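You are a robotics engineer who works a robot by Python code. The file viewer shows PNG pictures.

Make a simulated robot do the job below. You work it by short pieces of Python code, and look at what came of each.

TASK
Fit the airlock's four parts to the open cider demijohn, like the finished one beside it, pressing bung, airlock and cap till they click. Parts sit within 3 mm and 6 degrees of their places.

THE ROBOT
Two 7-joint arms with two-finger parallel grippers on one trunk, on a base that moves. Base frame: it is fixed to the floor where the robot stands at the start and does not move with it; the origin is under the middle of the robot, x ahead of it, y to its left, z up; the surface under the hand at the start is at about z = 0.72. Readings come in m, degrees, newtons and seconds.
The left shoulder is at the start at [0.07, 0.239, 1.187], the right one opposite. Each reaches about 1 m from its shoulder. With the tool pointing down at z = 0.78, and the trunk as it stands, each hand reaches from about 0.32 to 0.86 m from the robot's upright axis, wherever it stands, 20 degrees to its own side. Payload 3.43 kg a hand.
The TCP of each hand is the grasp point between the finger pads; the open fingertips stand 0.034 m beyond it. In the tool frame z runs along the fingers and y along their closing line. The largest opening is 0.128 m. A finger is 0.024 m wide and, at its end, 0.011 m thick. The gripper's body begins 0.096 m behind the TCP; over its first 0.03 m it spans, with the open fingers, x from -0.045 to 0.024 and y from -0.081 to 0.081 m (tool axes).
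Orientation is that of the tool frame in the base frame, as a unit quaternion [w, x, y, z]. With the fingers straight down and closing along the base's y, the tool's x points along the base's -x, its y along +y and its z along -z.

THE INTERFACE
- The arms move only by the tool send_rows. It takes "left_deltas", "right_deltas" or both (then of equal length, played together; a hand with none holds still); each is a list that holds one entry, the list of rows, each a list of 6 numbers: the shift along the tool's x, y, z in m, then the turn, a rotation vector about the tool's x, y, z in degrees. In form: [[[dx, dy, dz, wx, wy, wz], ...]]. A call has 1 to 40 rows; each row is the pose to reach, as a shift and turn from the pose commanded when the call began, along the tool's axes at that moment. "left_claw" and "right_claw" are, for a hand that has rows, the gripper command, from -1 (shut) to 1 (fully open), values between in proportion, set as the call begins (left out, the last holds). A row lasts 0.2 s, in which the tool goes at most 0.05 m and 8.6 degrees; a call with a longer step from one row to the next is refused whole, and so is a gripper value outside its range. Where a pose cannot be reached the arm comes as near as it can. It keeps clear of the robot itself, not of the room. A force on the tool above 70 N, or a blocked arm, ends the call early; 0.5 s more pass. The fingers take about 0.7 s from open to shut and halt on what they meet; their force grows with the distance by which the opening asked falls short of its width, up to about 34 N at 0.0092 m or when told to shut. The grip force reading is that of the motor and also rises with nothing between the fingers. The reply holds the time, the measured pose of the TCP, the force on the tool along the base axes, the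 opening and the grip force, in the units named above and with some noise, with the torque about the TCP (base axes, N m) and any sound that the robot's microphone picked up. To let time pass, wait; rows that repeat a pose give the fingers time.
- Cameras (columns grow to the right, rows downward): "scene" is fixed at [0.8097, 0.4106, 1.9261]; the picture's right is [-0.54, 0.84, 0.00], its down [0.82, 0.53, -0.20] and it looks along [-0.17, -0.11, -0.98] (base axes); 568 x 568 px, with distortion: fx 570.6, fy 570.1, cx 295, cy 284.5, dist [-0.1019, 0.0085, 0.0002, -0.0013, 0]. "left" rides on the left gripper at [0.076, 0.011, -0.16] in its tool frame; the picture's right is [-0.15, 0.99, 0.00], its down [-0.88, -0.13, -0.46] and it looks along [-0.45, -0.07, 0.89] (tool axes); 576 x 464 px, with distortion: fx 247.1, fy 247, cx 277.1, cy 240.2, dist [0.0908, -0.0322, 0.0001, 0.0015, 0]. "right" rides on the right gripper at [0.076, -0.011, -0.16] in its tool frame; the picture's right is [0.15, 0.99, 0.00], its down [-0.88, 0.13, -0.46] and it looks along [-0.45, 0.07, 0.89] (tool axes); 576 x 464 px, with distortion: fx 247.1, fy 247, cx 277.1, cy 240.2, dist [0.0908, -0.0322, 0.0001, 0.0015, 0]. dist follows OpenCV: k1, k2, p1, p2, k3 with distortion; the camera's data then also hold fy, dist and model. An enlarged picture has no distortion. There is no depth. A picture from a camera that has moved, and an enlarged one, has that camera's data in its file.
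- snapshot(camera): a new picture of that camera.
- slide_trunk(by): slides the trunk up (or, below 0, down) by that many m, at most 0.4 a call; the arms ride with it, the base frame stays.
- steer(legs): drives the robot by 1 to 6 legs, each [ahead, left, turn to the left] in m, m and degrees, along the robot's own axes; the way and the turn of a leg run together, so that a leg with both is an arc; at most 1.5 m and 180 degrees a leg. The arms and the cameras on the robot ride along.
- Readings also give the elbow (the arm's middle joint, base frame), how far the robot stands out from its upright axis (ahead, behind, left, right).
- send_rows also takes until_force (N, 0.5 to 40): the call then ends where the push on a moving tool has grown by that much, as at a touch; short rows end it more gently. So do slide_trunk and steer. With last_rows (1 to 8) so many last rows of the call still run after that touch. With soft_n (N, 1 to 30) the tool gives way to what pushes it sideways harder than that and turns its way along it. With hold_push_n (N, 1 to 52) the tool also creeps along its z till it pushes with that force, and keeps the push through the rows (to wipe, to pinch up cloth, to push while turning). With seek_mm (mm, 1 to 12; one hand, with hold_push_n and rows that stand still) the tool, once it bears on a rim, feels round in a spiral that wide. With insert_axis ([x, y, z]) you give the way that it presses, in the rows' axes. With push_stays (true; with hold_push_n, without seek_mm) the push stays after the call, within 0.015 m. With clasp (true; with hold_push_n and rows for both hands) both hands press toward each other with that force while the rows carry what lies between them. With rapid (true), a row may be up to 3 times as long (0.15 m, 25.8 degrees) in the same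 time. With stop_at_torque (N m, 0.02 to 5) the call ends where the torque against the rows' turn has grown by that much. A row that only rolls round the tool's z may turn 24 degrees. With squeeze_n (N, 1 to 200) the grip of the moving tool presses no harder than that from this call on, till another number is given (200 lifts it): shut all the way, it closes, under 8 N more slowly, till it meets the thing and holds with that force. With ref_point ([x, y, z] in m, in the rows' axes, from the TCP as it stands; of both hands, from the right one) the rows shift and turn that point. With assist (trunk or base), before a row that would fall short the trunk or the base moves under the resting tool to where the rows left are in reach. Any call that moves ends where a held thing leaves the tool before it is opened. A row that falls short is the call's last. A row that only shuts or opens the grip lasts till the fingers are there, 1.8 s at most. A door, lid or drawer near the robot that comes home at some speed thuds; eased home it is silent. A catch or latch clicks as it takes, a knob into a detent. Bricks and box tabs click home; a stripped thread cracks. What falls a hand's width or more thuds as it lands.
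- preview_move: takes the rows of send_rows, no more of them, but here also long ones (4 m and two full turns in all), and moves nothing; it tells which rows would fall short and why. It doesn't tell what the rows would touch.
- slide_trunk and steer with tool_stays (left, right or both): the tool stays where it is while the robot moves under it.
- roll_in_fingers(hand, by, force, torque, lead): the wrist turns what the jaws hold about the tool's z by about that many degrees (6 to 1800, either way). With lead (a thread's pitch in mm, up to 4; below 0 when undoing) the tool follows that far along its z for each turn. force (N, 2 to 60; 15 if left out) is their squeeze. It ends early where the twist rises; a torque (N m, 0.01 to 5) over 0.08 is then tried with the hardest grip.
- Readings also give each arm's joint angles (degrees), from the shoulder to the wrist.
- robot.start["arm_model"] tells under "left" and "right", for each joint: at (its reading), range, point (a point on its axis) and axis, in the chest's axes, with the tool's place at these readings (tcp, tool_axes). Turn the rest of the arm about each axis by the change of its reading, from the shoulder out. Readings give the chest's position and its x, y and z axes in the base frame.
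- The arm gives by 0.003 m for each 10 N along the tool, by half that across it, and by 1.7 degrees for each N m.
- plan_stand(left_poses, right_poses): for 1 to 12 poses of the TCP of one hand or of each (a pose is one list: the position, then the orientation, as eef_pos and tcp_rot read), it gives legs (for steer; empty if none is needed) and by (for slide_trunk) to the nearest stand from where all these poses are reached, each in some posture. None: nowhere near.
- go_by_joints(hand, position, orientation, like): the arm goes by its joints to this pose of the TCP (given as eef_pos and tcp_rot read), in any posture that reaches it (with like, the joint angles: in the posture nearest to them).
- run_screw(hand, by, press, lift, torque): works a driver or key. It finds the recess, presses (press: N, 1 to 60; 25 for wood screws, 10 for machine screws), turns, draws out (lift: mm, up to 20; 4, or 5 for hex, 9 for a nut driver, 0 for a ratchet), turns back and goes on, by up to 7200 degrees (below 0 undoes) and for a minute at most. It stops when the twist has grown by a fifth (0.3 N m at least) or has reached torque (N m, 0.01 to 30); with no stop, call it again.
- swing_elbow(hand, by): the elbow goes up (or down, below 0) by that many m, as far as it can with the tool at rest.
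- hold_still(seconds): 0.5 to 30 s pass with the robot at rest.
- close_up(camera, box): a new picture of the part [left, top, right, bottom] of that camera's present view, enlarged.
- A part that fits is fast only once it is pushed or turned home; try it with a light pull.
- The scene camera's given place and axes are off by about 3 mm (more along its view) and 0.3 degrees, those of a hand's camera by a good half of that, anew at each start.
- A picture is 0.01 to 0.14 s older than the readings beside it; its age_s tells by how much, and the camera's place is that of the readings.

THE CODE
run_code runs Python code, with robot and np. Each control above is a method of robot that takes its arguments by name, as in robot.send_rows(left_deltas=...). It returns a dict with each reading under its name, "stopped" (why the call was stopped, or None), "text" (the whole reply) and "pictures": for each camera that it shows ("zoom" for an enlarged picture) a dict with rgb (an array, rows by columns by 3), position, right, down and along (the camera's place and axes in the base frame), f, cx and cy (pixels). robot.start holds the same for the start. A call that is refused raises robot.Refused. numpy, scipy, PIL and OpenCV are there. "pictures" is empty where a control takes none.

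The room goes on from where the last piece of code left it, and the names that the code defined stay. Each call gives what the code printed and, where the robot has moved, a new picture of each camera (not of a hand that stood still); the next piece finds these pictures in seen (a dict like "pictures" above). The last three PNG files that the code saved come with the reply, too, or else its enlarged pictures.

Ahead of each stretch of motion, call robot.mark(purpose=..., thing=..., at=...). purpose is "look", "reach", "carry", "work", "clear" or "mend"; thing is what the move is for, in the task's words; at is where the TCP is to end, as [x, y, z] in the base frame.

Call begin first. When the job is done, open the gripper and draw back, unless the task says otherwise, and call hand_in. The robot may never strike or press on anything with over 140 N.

Request:
begin()

```text
The code runs in /workdir/runs/start0.
t: 0.0
left_eef_pos: [0.3971, 0.4612, 1.163]
left_tcp_rot: [0.001, 0.0, 1.0, -0.001]
left_wrist_force: [0.1, -0.2, 0.0]
left_torque: [-0.03, -0.03, 0.0]
left_grip_width: 0.1281
left_grip_force: 0.1
left_joint angles: [1.9, 116.3, 14.5, 120.3, 120.7, -89.8, 33.2]
left_elbow: [0.0969, 0.6191, 1.3864]
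right_eef_pos: [0.5535, 0.0247, 1.1557]
right_tcp_rot: [-0.001, 0.0, 1.0, 0.0]
right_wrist_force: [0.0, 0.5, 0.2]
right_torque: [0.02, 0.01, -0.03]
right_grip_width: 0.1281
right_grip_force: 0.1
right_joint angles: [102.3, 11.2, -74.3, 91.5, -77.0, 107.3, -96.0]
right_elbow: [0.4861, -0.2917, 1.2873]
trunk travel left (down, up): [-0.667, 0.273]
robot x, y, heading: [-0.0003, -0.002, -0.1]
stands out: [0.599, 0.299, 0.709, 0.361]
chest position: [0.0044, 0.0025, 1.1873]
chest axes: [[1.0, 0.0, -0.0033], [0.0, 1.0, -0.0018], [0.0033, 0.0018, 1.0]]
at 0 s; pictures: scene, right, left
```

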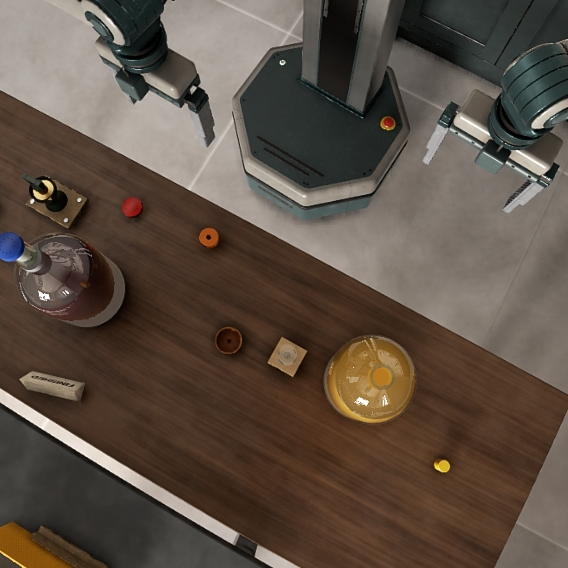

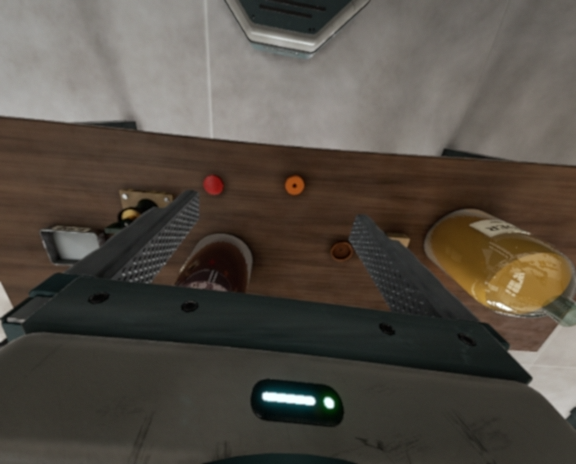

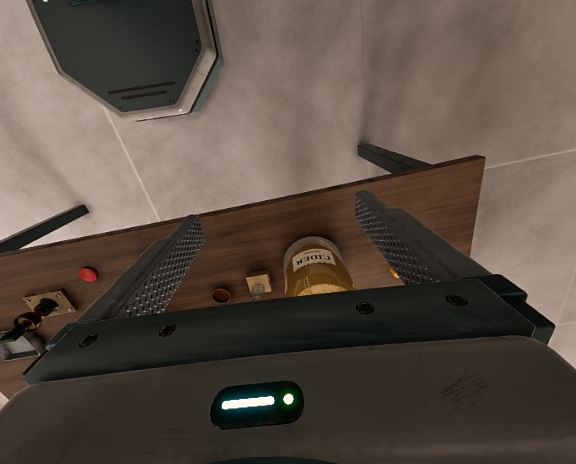

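```python
from PIL import Image
import cv2
print(robot.start.keys())
print({k:(v if k!='rgb' else v.shape) for k,v in robot.start['pictures']['scene'].items()})
Z={}
def zoom(cam,box,name=None):
    r=robot.close_up(camera=cam,box=box)
    p=r['pictures']['zoom']
    if name:
        Z[name]=p
    return p
def save(ps,fn):
    ims=[p['rgb'] for p in ps]
    h=max(i.shape[0] for i in ims)
    ims=[np.pad(i,((0,h-i.shape[0]),(0,0),(0,0))) for i in ims]
    Image.fromarray(np.hstack(ims).astype(np.uint8)).save(fn)
a=zoom('scene',[0,200,140,340],'fin')
b=zoom('scene',[205,300,315,410],'mid')
c=zoom('scene',[315,320,425,430],'cider')
save([a],'a.png');save([b],'b.png');save([c],'c.png')
print({k:(v if k!='rgb' else v.shape) for k,v in a.items()})
```

```text
dict_keys(['stopped', 'text', 't', 'left_eef_pos', 'left_tcp_rot', 'left_wrist_force', 'left_torque', 'left_grip_width', 'left_grip_force', 'left_joint angles', 'left_elbow', 'right_eef_pos', 'right_tcp_rot', 'right_wrist_force', 'right_torque', 'right_grip_width', 'right_grip_force', 'right_joint angles', 'right_elbow', 'trunk travel left (down, up)', 'robot x, y, heading', 'stands out', 'chest position', 'chest axes', 'pictures', 'arm_model'])
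{'position': array([0.8097, 0.4106, 1.9261]), 'right': array([-0.5426,  0.84  ,  0.    ]), 'down': array([ 0.8233,  0.5318, -0.1985]), 'along': array([-0.1667, -0.1077, -0.9801]), 'f': 570.6, 'cx': 295.0, 'cy': 284.5, 'fy': 570.1, 'dist': array([-0.1019,  0.0085,  0.0002, -0.0013,  0.    ]), 'model': 'radial', 'age_s': 0.072, 'rgb': (568, 568, 3)}
{'position': array([0.8097, 0.4106, 1.9261]), 'right': array([-0.5426,  0.84  ,  0.    ]), 'down': array([ 0.8233,  0.5318, -0.1985]), 'along': array([-0.1667, -0.1077, -0.9801]), 'f': 2196.4, 'cx': 1168.5, 'cy': 341.7, 'age_s': 0.072, 'rgb': (568, 568, 3)}
at 0 s; pictures: a.png, b.png, c.png
```

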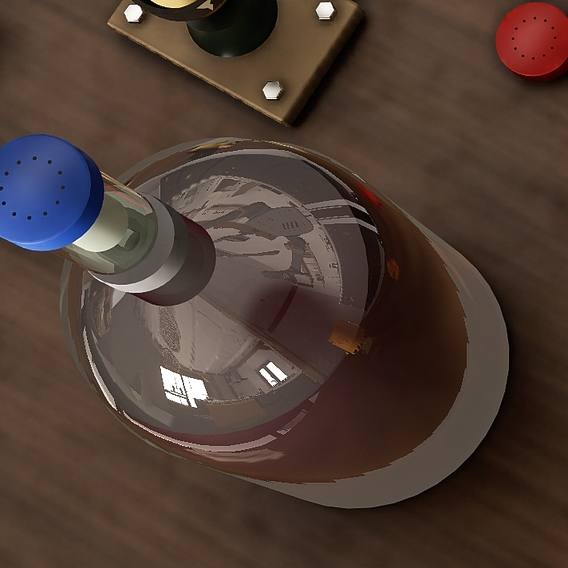

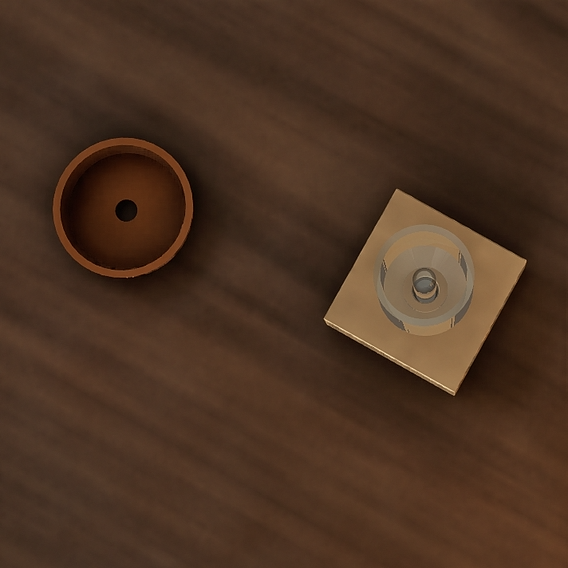

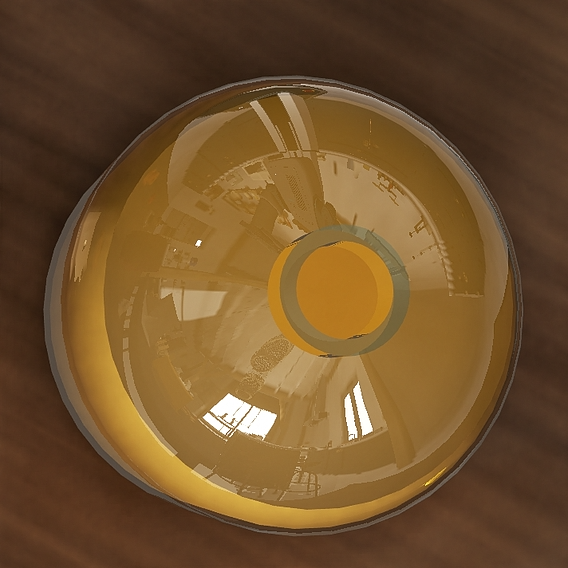

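```python
a=zoom('scene',[180,208,240,268],'bung')
b=zoom('scene',[103,178,163,238],'cap')
c=zoom('scene',[412,436,472,496],'yellow')
save([a,b,c],'a.png')
d=zoom('scene',[258,328,318,388],'body')
e=zoom('scene',[0,220,70,290],'fin2')
f=zoom('scene',[10,350,100,440],'sign')
save([d,e,f],'b.png')
g=zoom('right',[180,150,330,300],'r1')
h=zoom('right',[400,190,576,366],'r2')
i=zoom('left',[200,220,360,320],'l1')
save([g,h,i],'c.png')
```

```text
at 0 s; pictures: a.png, b.png, c.png
```

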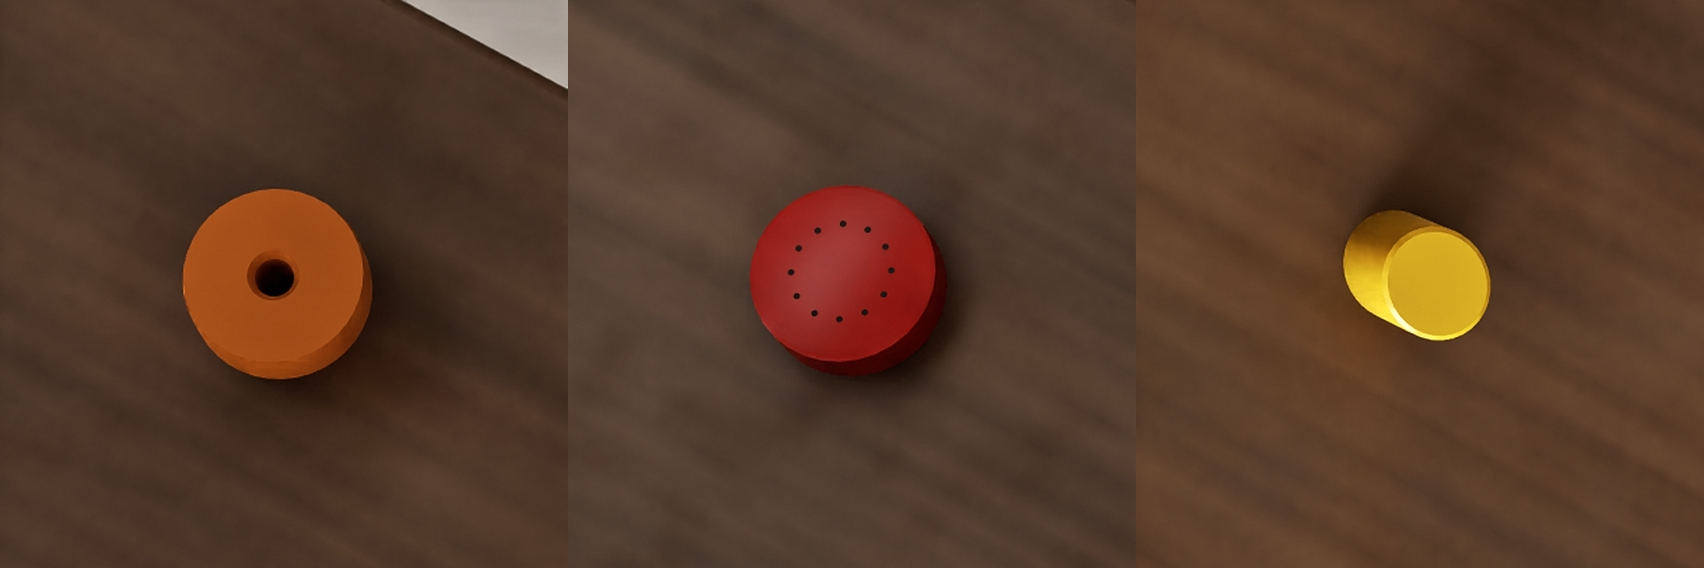

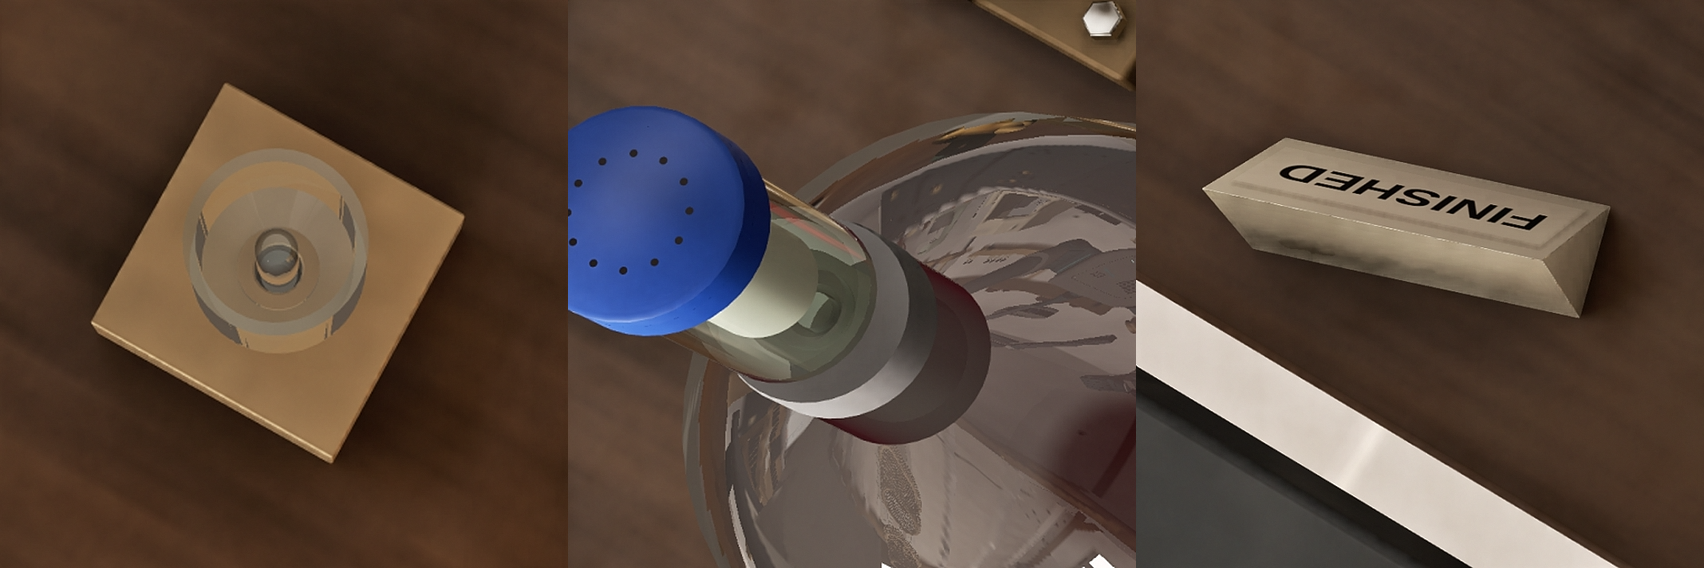

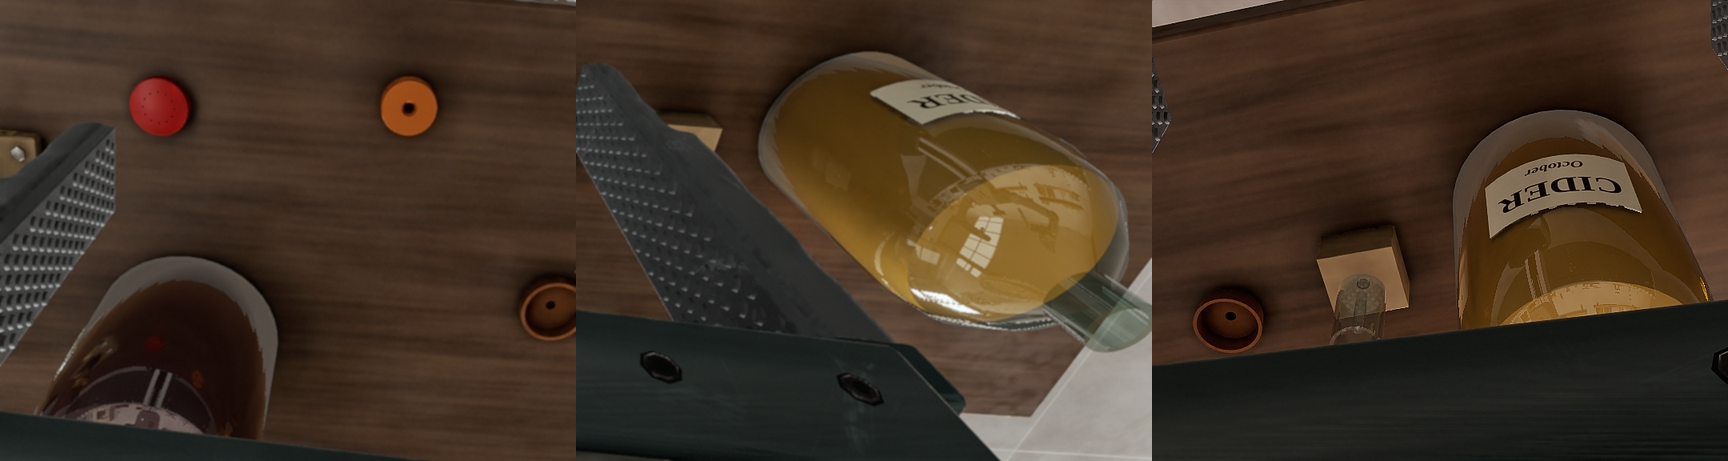

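```python
def ray(p,u,v):
    if 'dist' in p:
        K=np.array([[p['f'],0,p['cx']],[0,p.get('fy',p['f']),p['cy']],[0,0,1.]])
        x,y=cv2.undistortPointsIter(np.array([[[u,v]]],float),K,np.array(p['dist'],float),None,None,(3,100,1e-9))[0,0]
    else:
        x,y=(u-p['cx'])/p['f'],(v-p['cy'])/p['f']
    d=np.array(p['along'])+x*np.array(p['right'])+y*np.array(p['down'])
    return np.array(p['position'],float),d/np.linalg.norm(d)
def onz(p,u,v,z):
    o,d=ray(p,u,v);return o+d*(z-o[2])/d[2]
def proj(p,X):
    X=np.atleast_2d(X)-p['position']
    z=X@p['along'];x=X@p['right']/z;y=X@p['down']/z
    if 'dist' in p:
        k1,k2,p1,p2,k3=p['dist'];r2=x*x+y*y;s=1+k1*r2+k2*r2**2+k3*r2**3
        x,y=x*s+2*p1*x*y+p2*(r2+2*x*x),y*s+p1*(r2+2*y*y)+2*p2*x*y
    return np.stack([p['f']*x+p['cx'],p.get('fy',p['f'])*y+p['cy']],1)
def tri(rays):
    A=np.zeros((3,3));b=np.zeros(3)
    for o,d in rays:
        M=np.eye(3)-np.outer(d,d);A+=M;b+=M@o
    X=np.linalg.solve(A,b)
    return X,[np.linalg.norm(np.cross(X-o,d)) for o,d in rays]
np.set_printoptions(precision=4,suppress=True)
print('bung',tri([ray(Z['bung'],273,276),ray(Z['r1'],409,109)]))
print('cap',tri([ray(Z['cap'],841-568,271),ray(Z['r1'],158,108)]))
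print('pot',tri([ray(Z['mid'],126,210),ray(Z['r1'],550,305),ray(Z['l1'],1230-1152,315)]))
print('neck',tri([ray(Z['cider'],345,290),ray(Z['r2'],1122-576,318)]))
print('block corner',tri([ray(Z['body'],226,84),ray(Z['l1'],1316-1152,258)]))
print('block corner',tri([ray(Z['body'],464,215),ray(Z['l1'],1400-1152,247)]))
print('block corner',tri([ray(Z['body'],332,459),ray(Z['l1'],1409-1152,305)]))
for z in (.72,.74,.76):print(onz(Z['yellow'],1438-1136,284,z))
for k in Z: print(k,Z[k]['f'],Z[k]['rgb'].shape,Z[k]['position'])
print(robot.start['arm_model'])
```

```text
bung (array([0.6212, 0.0723, 0.752 ]), [np.float64(0.0029139427121461317), np.float64(0.0029139427121460393)])
cap (array([ 0.6532, -0.1178,  0.7316]), [np.float64(0.0031545760514821945), np.float64(0.003154576051482105)])
pot (array([0.7819, 0.2306, 0.7208]), [np.float64(0.0036000325813482985), np.float64(0.0020745594808994398), np.float64(0.0019486512591204168)])
neck (array([0.7001, 0.5112, 1.0003]), [np.float64(0.0033854212746139314), np.float64(0.0033854212746137033)])
block corner (array([0.7173, 0.3202, 0.7439]), [np.float64(0.0021312626839945776), np.float64(0.00213126268399462)])
block corner (array([0.7138, 0.3838, 0.7475]), [np.float64(0.005971091594769174), np.float64(0.005971091594769078)])
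block corner (array([0.7732, 0.3848, 0.7445]), [np.float64(0.002585908578932761), np.float64(0.0025859085789325807)])
[0.7588 0.7444 0.72  ]
[0.7597 0.7388 0.74  ]
[0.7605 0.7333 0.76  ]
fin 2196.4 (568, 568, 3) [0.8097 0.4106 1.9261]
mid 2921.5 (568, 568, 3) [0.8097 0.4106 1.9261]
cider 2896.2 (568, 568, 3) [0.8097 0.4106 1.9261]
bung 5353.2 (568, 568, 3) [0.8097 0.4106 1.9261]
cap 5223.8 (568, 568, 3) [0.8097 0.4106 1.9261]
yellow 5093.3 (568, 568, 3) [0.8097 0.4106 1.9261]
body 5368.9 (568, 568, 3) [0.8097 0.4106 1.9261]
fin2 4325.4 (568, 568, 3) [0.8097 0.4106 1.9261]
sign 3341.5 (568, 568, 3) [0.8097 0.4106 1.9261]
r1 766.2 (461, 576, 3) [0.4784 0.0141 1.3165]
r2 668.5 (461, 576, 3) [0.4784 0.0141 1.3165]
l1 898.2 (461, 576, 3) [0.3205 0.4722 1.3225]
{'left': {'at': [1.91, 116.29, 14.53, 120.27, 120.68, -89.83, 33.23], 'range': [[-66.0, 170.0], [-23.0, 147.0], [-147.0, 147.0], [2.0, 144.0], [-164.0, 164.0], [-115.0, 115.0], [-172.0, 172.0]], 'point': [[0.0661, 0.1611, 0.0009], [0.0661, 0.2373, 0.001], [0.064, 0.3524, 0.0581], [0.0904, 0.6174, 0.1998], [0.1958, 0.5818, 0.2167], [0.3873, 0.4564, 0.2169], [0.3876, 0.4565, 0.1619]], 'axis': [[0.0, -1.0, -0.0018], [0.9993, -0.0001, 0.0367], [0.0163, -0.8958, -0.4442], [0.2826, 0.4303, -0.8573], [-0.8366, 0.5479, -0.0008], [-0.5479, -0.8366, -0.0053], [-0.006, -0.0024, 1.0]], 'slides': [False, False, False, False, False, False, False], 'tcp': [0.3887, 0.457, -0.0191], 'tool_axes': [[-1.0, -0.0002, -0.006], [-0.0002, 1.0, 0.0024], [0.006, 0.0024, -1.0]]}, 'right': {'at': [102.32, 11.18, -74.34, 91.49, -76.98, 107.25, -96.04], 'range': [[-66.0, 170.0], [-23.0, 147.0], [-147.0, 147.0], [2.0, 144.0], [-164.0, 164.0], [-115.0, 115.0], [-172.0, 172.0]], 'point': [[0.0661, -0.1654, 0.0003], [0.0661, -0.2416, 0.0001], [0.1891, -0.2665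, 0.0274], [0.4804, -0.294, 0.101], [0.5224, -0.1973, 0.1405], [0.545, 0.0199, 0.2092], [0.5453, 0.02, 0.1542]], 'axis': [[0.0, -1.0, -0.0018], [0.2167, 0.0018, -0.9762], [0.9577, -0.1942, 0.2122], [-0.2597, -0.2666, 0.9282], [0.0987, 0.9488, 0.3001], [-0.9944, 0.1051, -0.0054], [0.0057, 0.0031, -1.0]], 'slides': [False, False, False, False, False, False, False], 'tcp': [0.5463, 0.0206, -0.0268], 'tool_axes': [[-1.0, 0.0, -0.0057], [-0.0001, 1.0, 0.0031], [0.0057, 0.0031, -1.0]]}}
at 0 s; pictures: none, as the robot has not moved
```

```python
from scipy.spatial.transform import Rotation as Rot, Slerp
S0=robot.start['pictures']['scene'];L0=robot.start['pictures']['left'];R0=robot.start['pictures']['right']
for uv in [(0,91),(190,190),(400,304),(566,396),(495,566),(0,388),(240,533)]: print(uv,onz(S0,*uv,0.72))
print('legs',onz(L0,362,150,0),onz(L0,86,208,0),onz(R0,445,153,0),onz(R0,135,125,0))
print('fin base',onz(Z['fin'],352,352,0.72), 'fin cap',[onz(Z['fin2'],628-568,211,z) for z in (1.06,1.08,1.1,1.12)])
def Rdown(yaw=0):
    return Rot.from_euler('z',yaw,degrees=True)*Rot.from_quat([0,1,0,0])
def q(R):
    x=R.as_quat();return [float(x[3]),float(x[0]),float(x[1]),float(x[2])]
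def pose(p,R): return [float(v) for v in p]+q(R)
print(robot.plan_stand(left_poses=[pose([.745,.35,.82],Rdown(0)),pose([.76,.738,.77],Rdown(0)),pose([.70,.511,1.05],Rdown(0)),pose([.70,.511,1.2],Rdown(0))],
  right_poses=[pose([.653,-.118,.755],Rdown(0)),pose([.70,.511,1.03],Rdown(45)),pose([.70,.511,1.18],Rdown(45))]))
a=zoom('scene',[0,215,100,315],'fin3')
b=zoom('right',[496,260,576,340],'r3')
c=zoom('left',[225,255,295,311],'l3')
save([a,b,c],'a.png')
```

```text
(0, 91) [ 0.5897 -0.58    0.72  ]
(190, 190) [ 0.5504 -0.0375  0.72  ]
(400, 304) [0.518 0.491 0.72 ]
(566, 396) [0.4946 0.8961 0.72  ]
(495, 566) [0.8747 0.9377 0.72  ]
(0, 388) [ 1.1374 -0.1296  0.72  ]
(240, 533) [1.0951 0.4631 0.72  ]
legs [0.5526 0.8632 0.    ] [ 0.6429 -0.6294  0.    ] [0.5493 0.8514 0.    ] [ 0.6389 -0.6399  0.    ]
fin base [ 0.8575 -0.1026  0.72  ] fin cap [array([ 0.8602, -0.1091,  1.06  ]), array([ 0.8591, -0.0971,  1.08  ]), array([ 0.8579, -0.0851,  1.1   ]), array([ 0.8567, -0.0731,  1.12  ])]
{'stopped': None, 'text': 'legs: [[0.3, 0.3, 0.0]]\nby: 0.0', 'legs': [[0.3, 0.3, 0.0]], 'by': 0.0, 'pictures': {}}
at 0 s; pictures: scene, a.png
```

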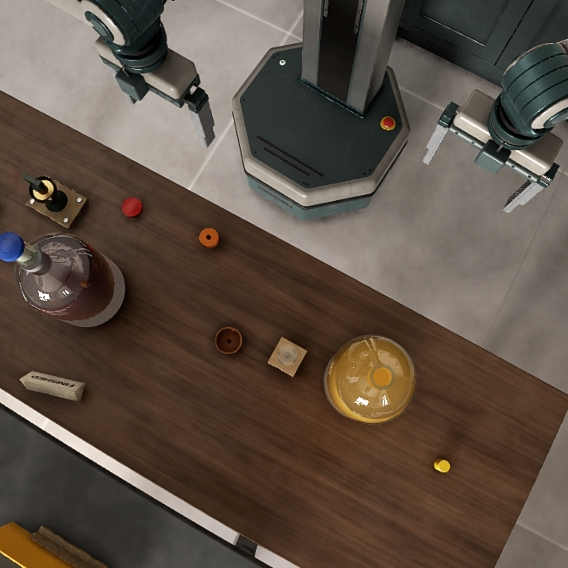

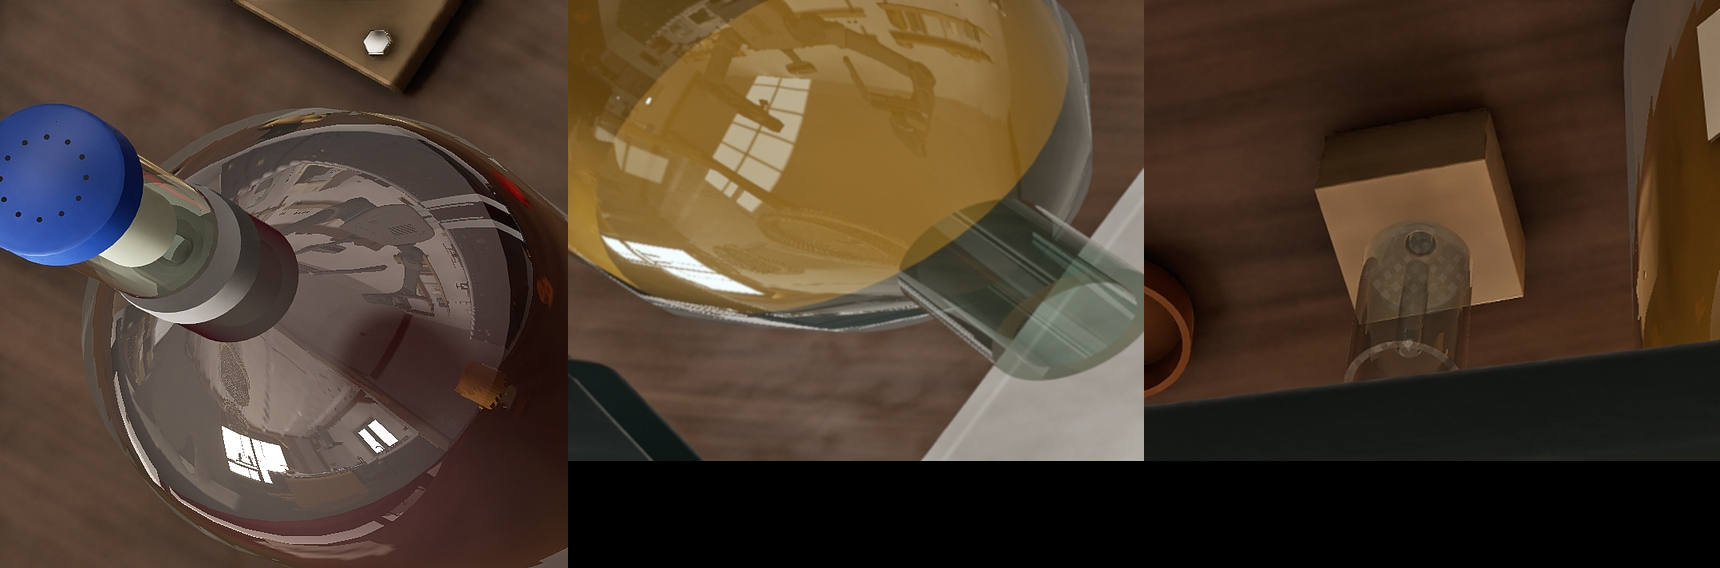

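```python
a=zoom('scene',[8,236,52,280],'fin4')
b=zoom('right',[30,180,170,292],'r4')
c=zoom('left',[370,245,440,301],'l4')
save([a,b,c],'a.png')
print(a['f'])
```

```text
6864.1
at 0 s; pictures: a.png
```

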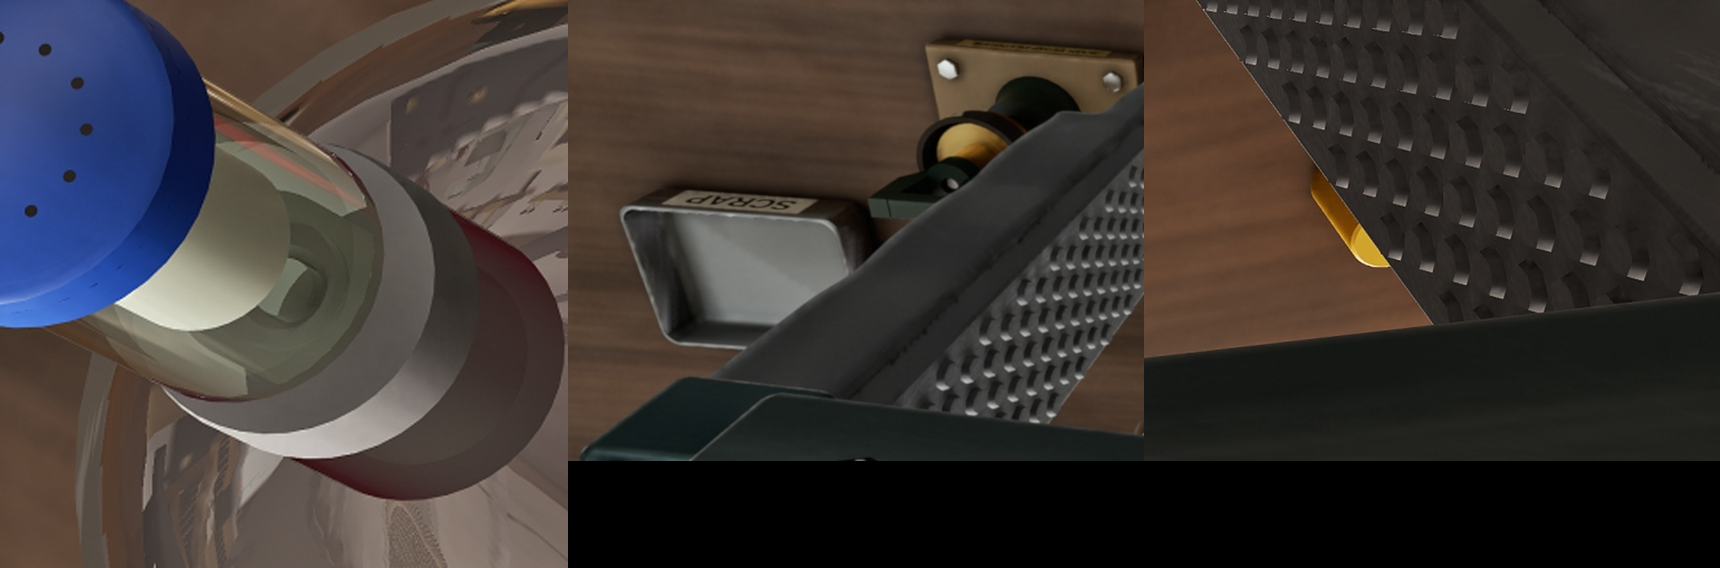

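```python
ST=dict(robot.start)
def upd(r):
    for k,v in r.items():
        if k!='pictures': ST[k]=v
    return r
def cur(h):
    w,x,y,z=ST[h+'_tcp_rot'];return np.array(ST[h+'_eef_pos'],float),Rot.from_quat([x,y,z,w])
def brief(r,h):
    print('t',r.get('t'),'stopped',r['stopped'])
    p,R=cur(h)
    print(h,p,'rot err',(R*Rdown().inv()).as_euler('xyz',degrees=True),'F',ST[h+'_wrist_force'],'T',ST[h+'_torque'],'w',ST[h+'_grip_width'],'gf',ST[h+'_grip_force'],'J',ST[h+'_joint angles'])
def path(h,pts,R1=None,step=0.04,astep=7.0,rnd=0.05,start=None,rspan=(0,1)):
    p0,R0_=start or cur(h)
    if R1 is None:R1=R0_
    P=[p0]+[np.array(p,float) for p in pts]
    D=[P[0]]
    for i in range(1,len(P)-1):
        a,b,c=P[i-1],P[i],P[i+1]
        la,lc=np.linalg.norm(a-b),np.linalg.norm(c-b)
        A=b+(a-b)/la*min(rnd,la/2);C=b+(c-b)/lc*min(rnd,lc/2)
        for t in np.linspace(0,1,12):D.append((1-t)**2*A+2*t*(1-t)*b+t*t*C)
    D.append(P[-1]);D=np.array(D)
    s=np.r_[0,np.cumsum(np.linalg.norm(np.diff(D,axis=0),axis=1))];L=s[-1]
    rv=(R0_.inv()*R1).as_rotvec(degrees=True);ang=np.linalg.norm(rv)/(rspan[1]-rspan[0])
    m=max(L/step,ang/astep,0.3)
    n=1
    while True:
        w=np.array([min(1,(i+1)/3,(n-i)/3) for i in range(n)])
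        if w.sum()>=m:break
        n+=1
    f=np.cumsum(w)/w.sum()
    rows=[]
    for t in f:
        p=np.array([np.interp(t*L,s,D[:,k]) for k in range(3)])
        tr=np.clip((t-rspan[0])/(rspan[1]-rspan[0]),0,1)
        rows.append([float(v) for v in np.r_[R0_.inv().apply(p-p0),rv*tr]])
    return rows
def go(h,pts,R1=None,claw=None,step=0.04,astep=7.0,rnd=0.05,rspan=(0,1),start=None,**kw):
    rows=path(h,pts,R1,step,astep,rnd,start,rspan)
    a={h+'_deltas':[rows]}
    if claw is not None:a[h+'_claw']=claw
    r=upd(robot.send_rows(**a,**kw));brief(r,h);return r
def prev(h,pts,R1=None,**k):
    print(robot.preview_move(**{h+'_deltas':[path(h,pts,R1,**k)]})['text'])
def cl(w): return w/0.128*2-1
print(robot.snapshot(camera='left').keys())
prev('right',[[.621,.072,.95],[.621,.072,.83]],Rdown(0))
```

```text
dict_keys(['stopped', 'text', 'taken', 'pictures'])
every row is in reach
at 0 s; pictures: scene
```

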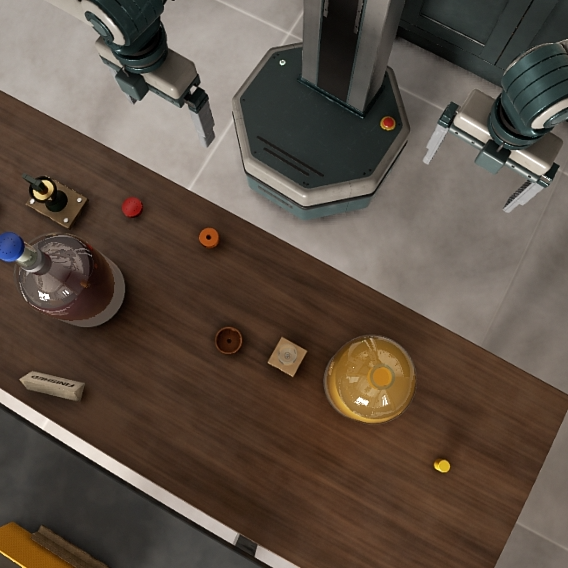

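```python
# sharp views from the start pose, for later triangulation
zoom('right',[260,158,330,214],'r0_bung');zoom('right',[178,158,248,214],'r0_cap');zoom('right',[306,222,376,278],'r0_pot')
zoom('left',[186,268,256,324],'l0_pot');zoom('left',[53,246,123,302],'l0_cap')
robot.mark(purpose='reach',thing='bung',at=[.621,.072,.775])
r=go('right',[[.621,.072,.95],[.621,.072,.83]],Rdown(0),claw=cl(.075),rnd=.1)
print(r['text'])
a=zoom('right',[230,150,340,238],'r1_bung')
save([a],'a.png')
```

```text
t 3.8 stopped None
right [0.6222 0.0696 0.8326] rot err [0. 0. 0.] F [0.2, -0.4, -0.6] T [0.0, -0.01, 0.0] w 0.0747 gf 0.1 J [82.5, 4.7, -97.1, 77.7, -95.9, 80.9, -106.0]
t: 3.8
left_eef_pos: [0.3967, 0.4613, 1.1628]
left_tcp_rot: [0.0, 0.0, 1.0, -0.001]
left_wrist_force: [0.0, 0.1, -0.4]
left_torque: [0.02, 0.01, -0.01]
left_grip_width: 0.1281
left_grip_force: 0.1
left_joint angles: [2.0, 116.3, 14.6, 120.2, 120.8, -89.9, 33.2]
left_elbow: [0.0969, 0.6191, 1.3864]
right_eef_pos: [0.6222, 0.0696, 0.8326]
right_tcp_rot: [0.0, 0.0, 1.0, 0.0]
right_wrist_force: [0.2, -0.4, -0.6]
right_torque: [0.0, -0.01, 0.0]
right_grip_width: 0.0747
right_grip_force: 0.1
right_joint angles: [82.5, 4.7, -97.1, 77.7, -95.9, 80.9, -106.0]
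right_elbow: [0.4954, -0.2437, 1.1277]
right joints allow a turn about the tool's z of: [280.0, -60.0]
trunk travel left (down, up): [-0.667, 0.273]
robot x, y, heading: [-0.0003, -0.002, -0.1]
stands out: [0.67, 0.299, 0.71, 0.31]
chest position: [0.0042, 0.0025, 1.1853]
chest axes: [[1.0, 0.0, -0.0035], [0.0, 1.0, -0.002], [0.0035, 0.002, 1.0]]
at 4 s; pictures: scene, right, a.png
```

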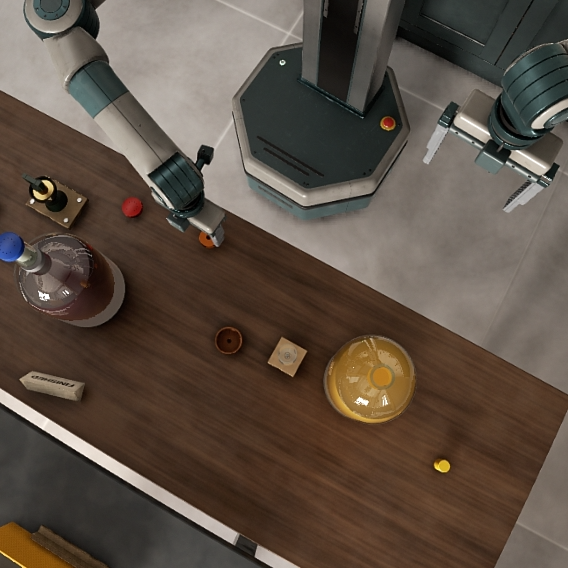

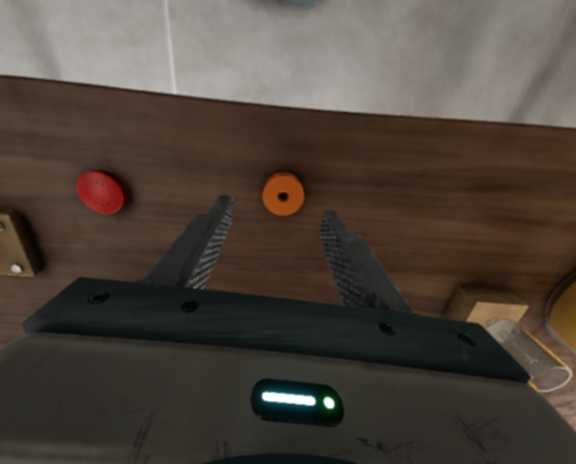

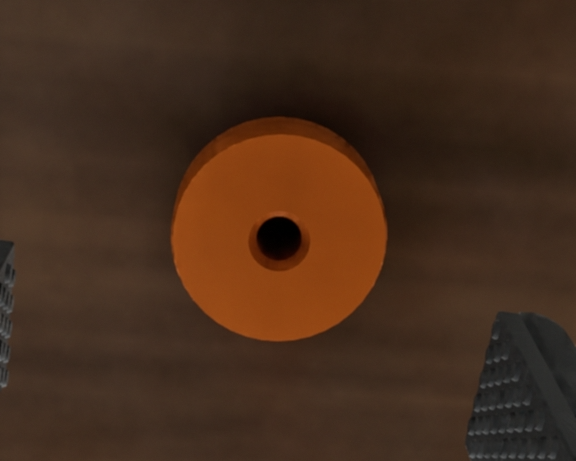

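```python
a=zoom('right',[200,160,360,288],'r1_fing')
b=zoom('right',[60,160,140,224],'r1_cap')
c=zoom('right',[436,280,576,400],'r1_body')
def big(p,fn,s=2,g=1.0):
    im=cv2.resize(p['rgb'].astype(np.uint8),None,fx=s,fy=s,interpolation=cv2.INTER_CUBIC)
    im=(255*(im/255.)**g).astype(np.uint8)
    Image.fromarray(im).save(fn)
big(a,'a.png',g=.7);big(b,'b.png',g=.7);big(c,'c.png',g=.7)
```

```text
at 4 s; pictures: a.png, b.png, c.png
```

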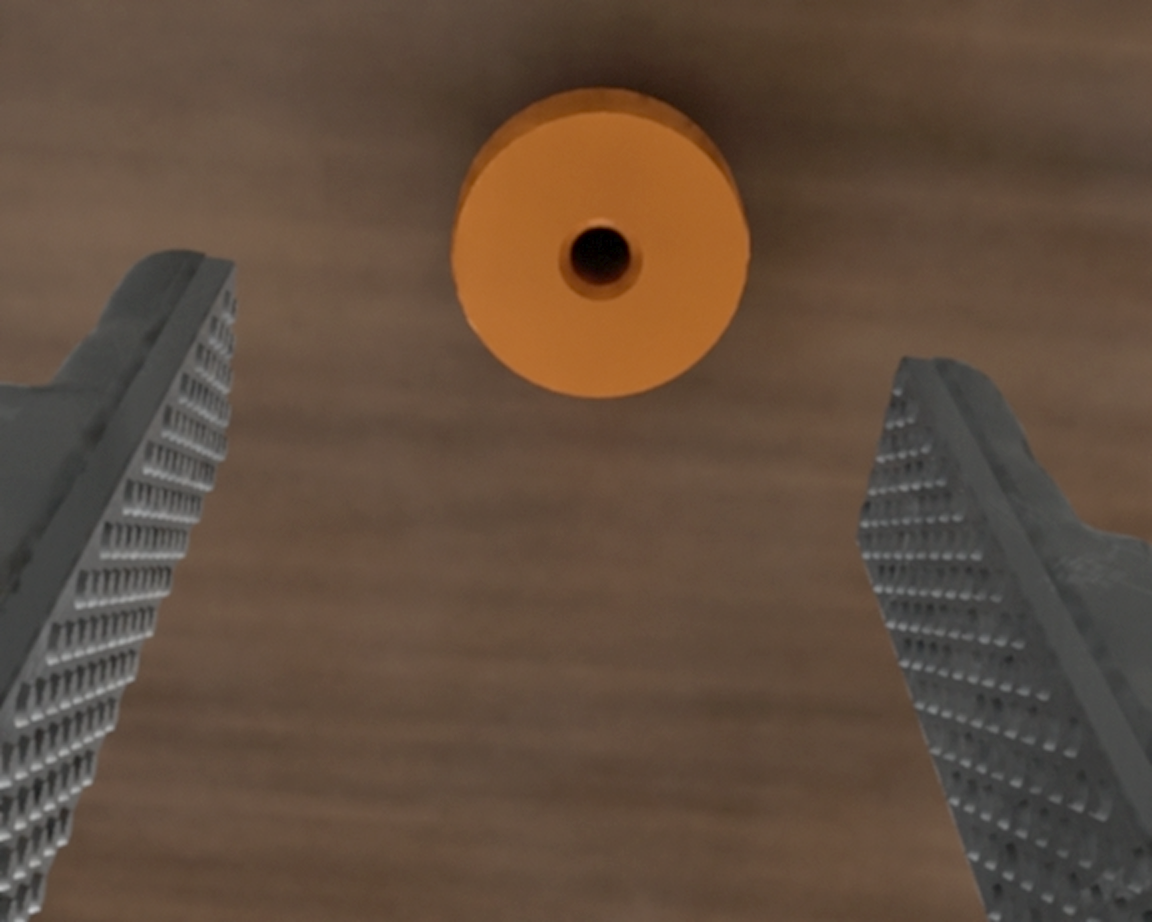

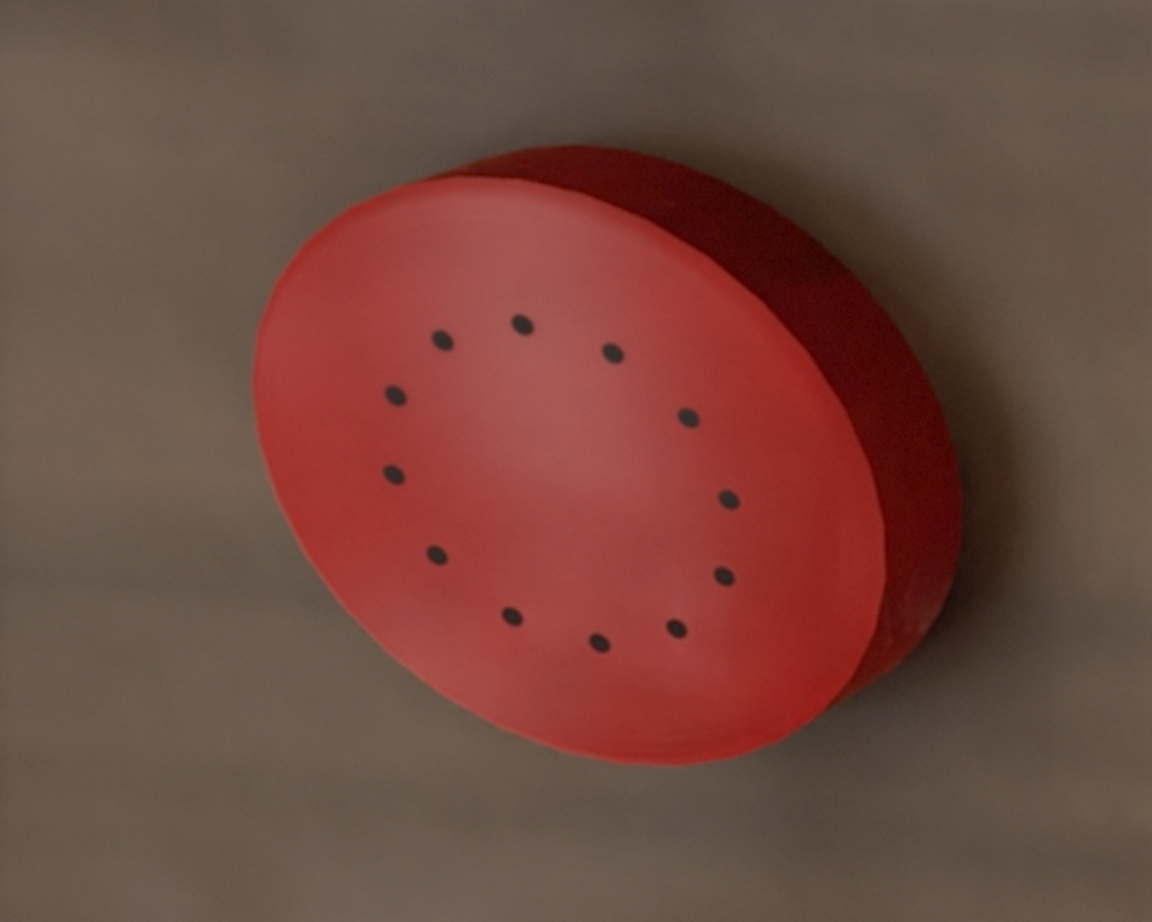

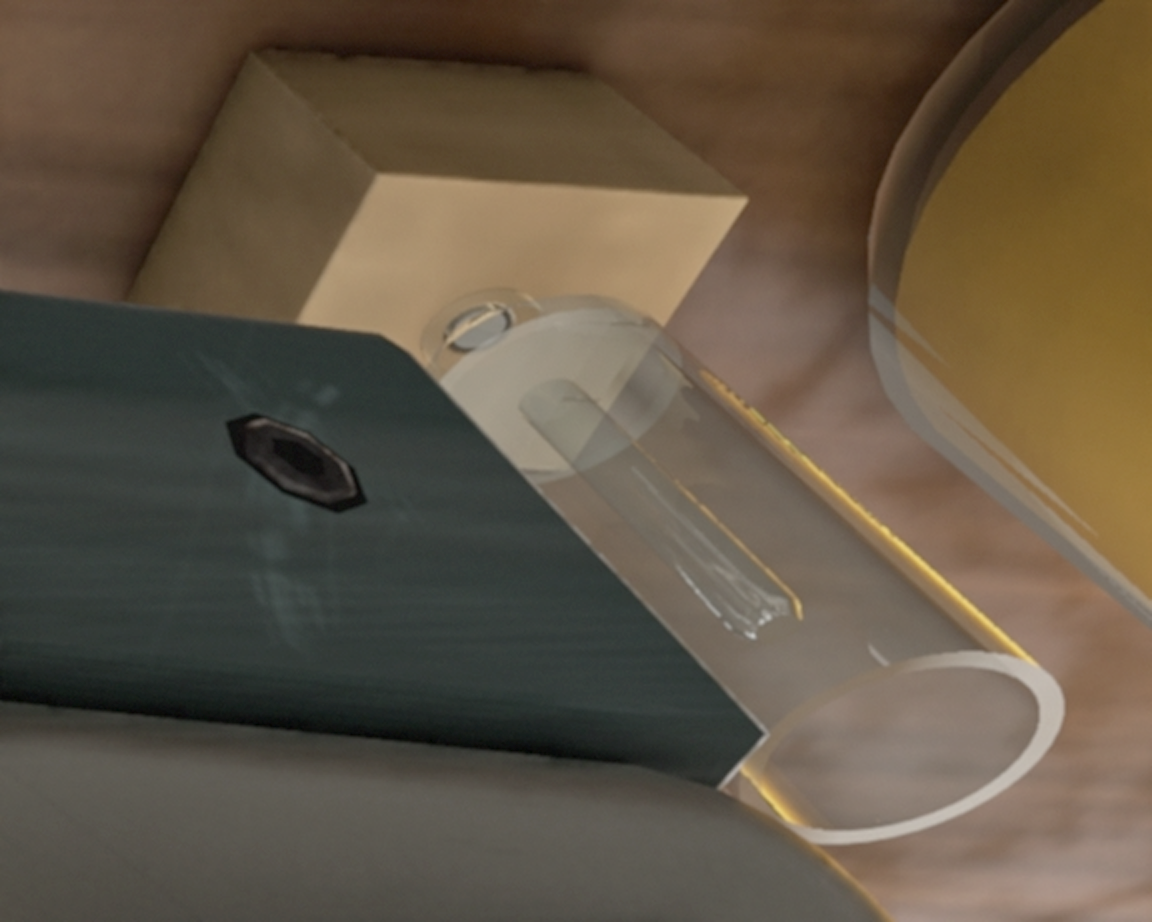

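```python
def totool(h,X):
    p,R=cur(h);return R.inv().apply(np.array(X)-p)
def h2(u,v): return ((u-.5)/2,(v-.5)/2)
p,R=cur('right')
f=Z['r1_fing']
print('cam in tool',totool('right',f['position']))
for uv in [(235,262),(903,356),(858,540),(227,452)]:
    print(uv,totool('right',onz(f,*h2(*uv),p[2]-.034)))
def mask_pts(p,cond):
    im=p['rgb'].astype(float);m=cond(im[...,0],im[...,1],im[...,2]).astype(np.uint8)
    cs,_=cv2.findContours(m,cv2.RETR_EXTERNAL,cv2.CHAIN_APPROX_NONE)
    return max(cs,key=cv2.contourArea)[:,0,:].astype(float)
def circ(P):
    P=np.array(P)[:,:2];A=np.c_[2*P,np.ones(len(P))];s=np.linalg.lstsq(A,(P**2).sum(1),rcond=None)[0]
    r=np.sqrt(s[2]+s[0]**2+s[1]**2);return s[:2],r,np.std(np.linalg.norm(P-s[:2],axis=1))
def circz(p,uvs,z): return circ([onz(p,u,v,z) for u,v in uvs])
top=[h2(*x) for x in [(602,112),(452,255),(750,255),(600,398),(495,355),(706,355),(497,154),(706,154)]]
for z in (.74,.745,.75,.755): print(z,circz(f,top,z), circz(Z['bung'],[(183,276),(363,276),(274,189),(273,365)],z))
save([Z['r0_bung'],Z['r0_cap'],Z['r0_pot']],'a.png');save([Z['l0_pot'],Z['l0_cap'],Z['l3']],'b.png')
```

```text
cam in tool [ 0.0754 -0.0103 -0.1586]
(235, 262) [ 0.0114 -0.037   0.034 ]
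(903, 356) [0.0117 0.0388 0.034 ]
(858, 540) [-0.0118  0.0389  0.034 ]
(227, 452) [-0.0116 -0.0364  0.034 ]
0.74 (array([0.6222, 0.0767]), np.float64(0.02133494090541669), np.float64(0.00011330838603799532)) (array([0.6214, 0.0668]), np.float64(0.02085204799876919), np.float64(0.00015512148845367836))
0.745 (array([0.6207, 0.0764]), np.float64(0.020910280457455542), np.float64(0.00011105304395922432)) (array([0.6222, 0.0682]), np.float64(0.020764146270418917), np.float64(0.0001544675744141571))
0.75 (array([0.6192, 0.076 ]), np.float64(0.020485620009497652), np.float64(0.00010879770188043638)) (array([0.623 , 0.0697]), np.float64(0.020676244542069327), np.float64(0.00015381366037463024))
0.755 (array([0.6177, 0.0757]), np.float64(0.020060959561546327), np.float64(0.00010654235980164986)) (array([0.6238, 0.0711]), np.float64(0.020588342813721995), np.float64(0.00015315974633507416))
at 4 s; pictures: a.png, b.png
```

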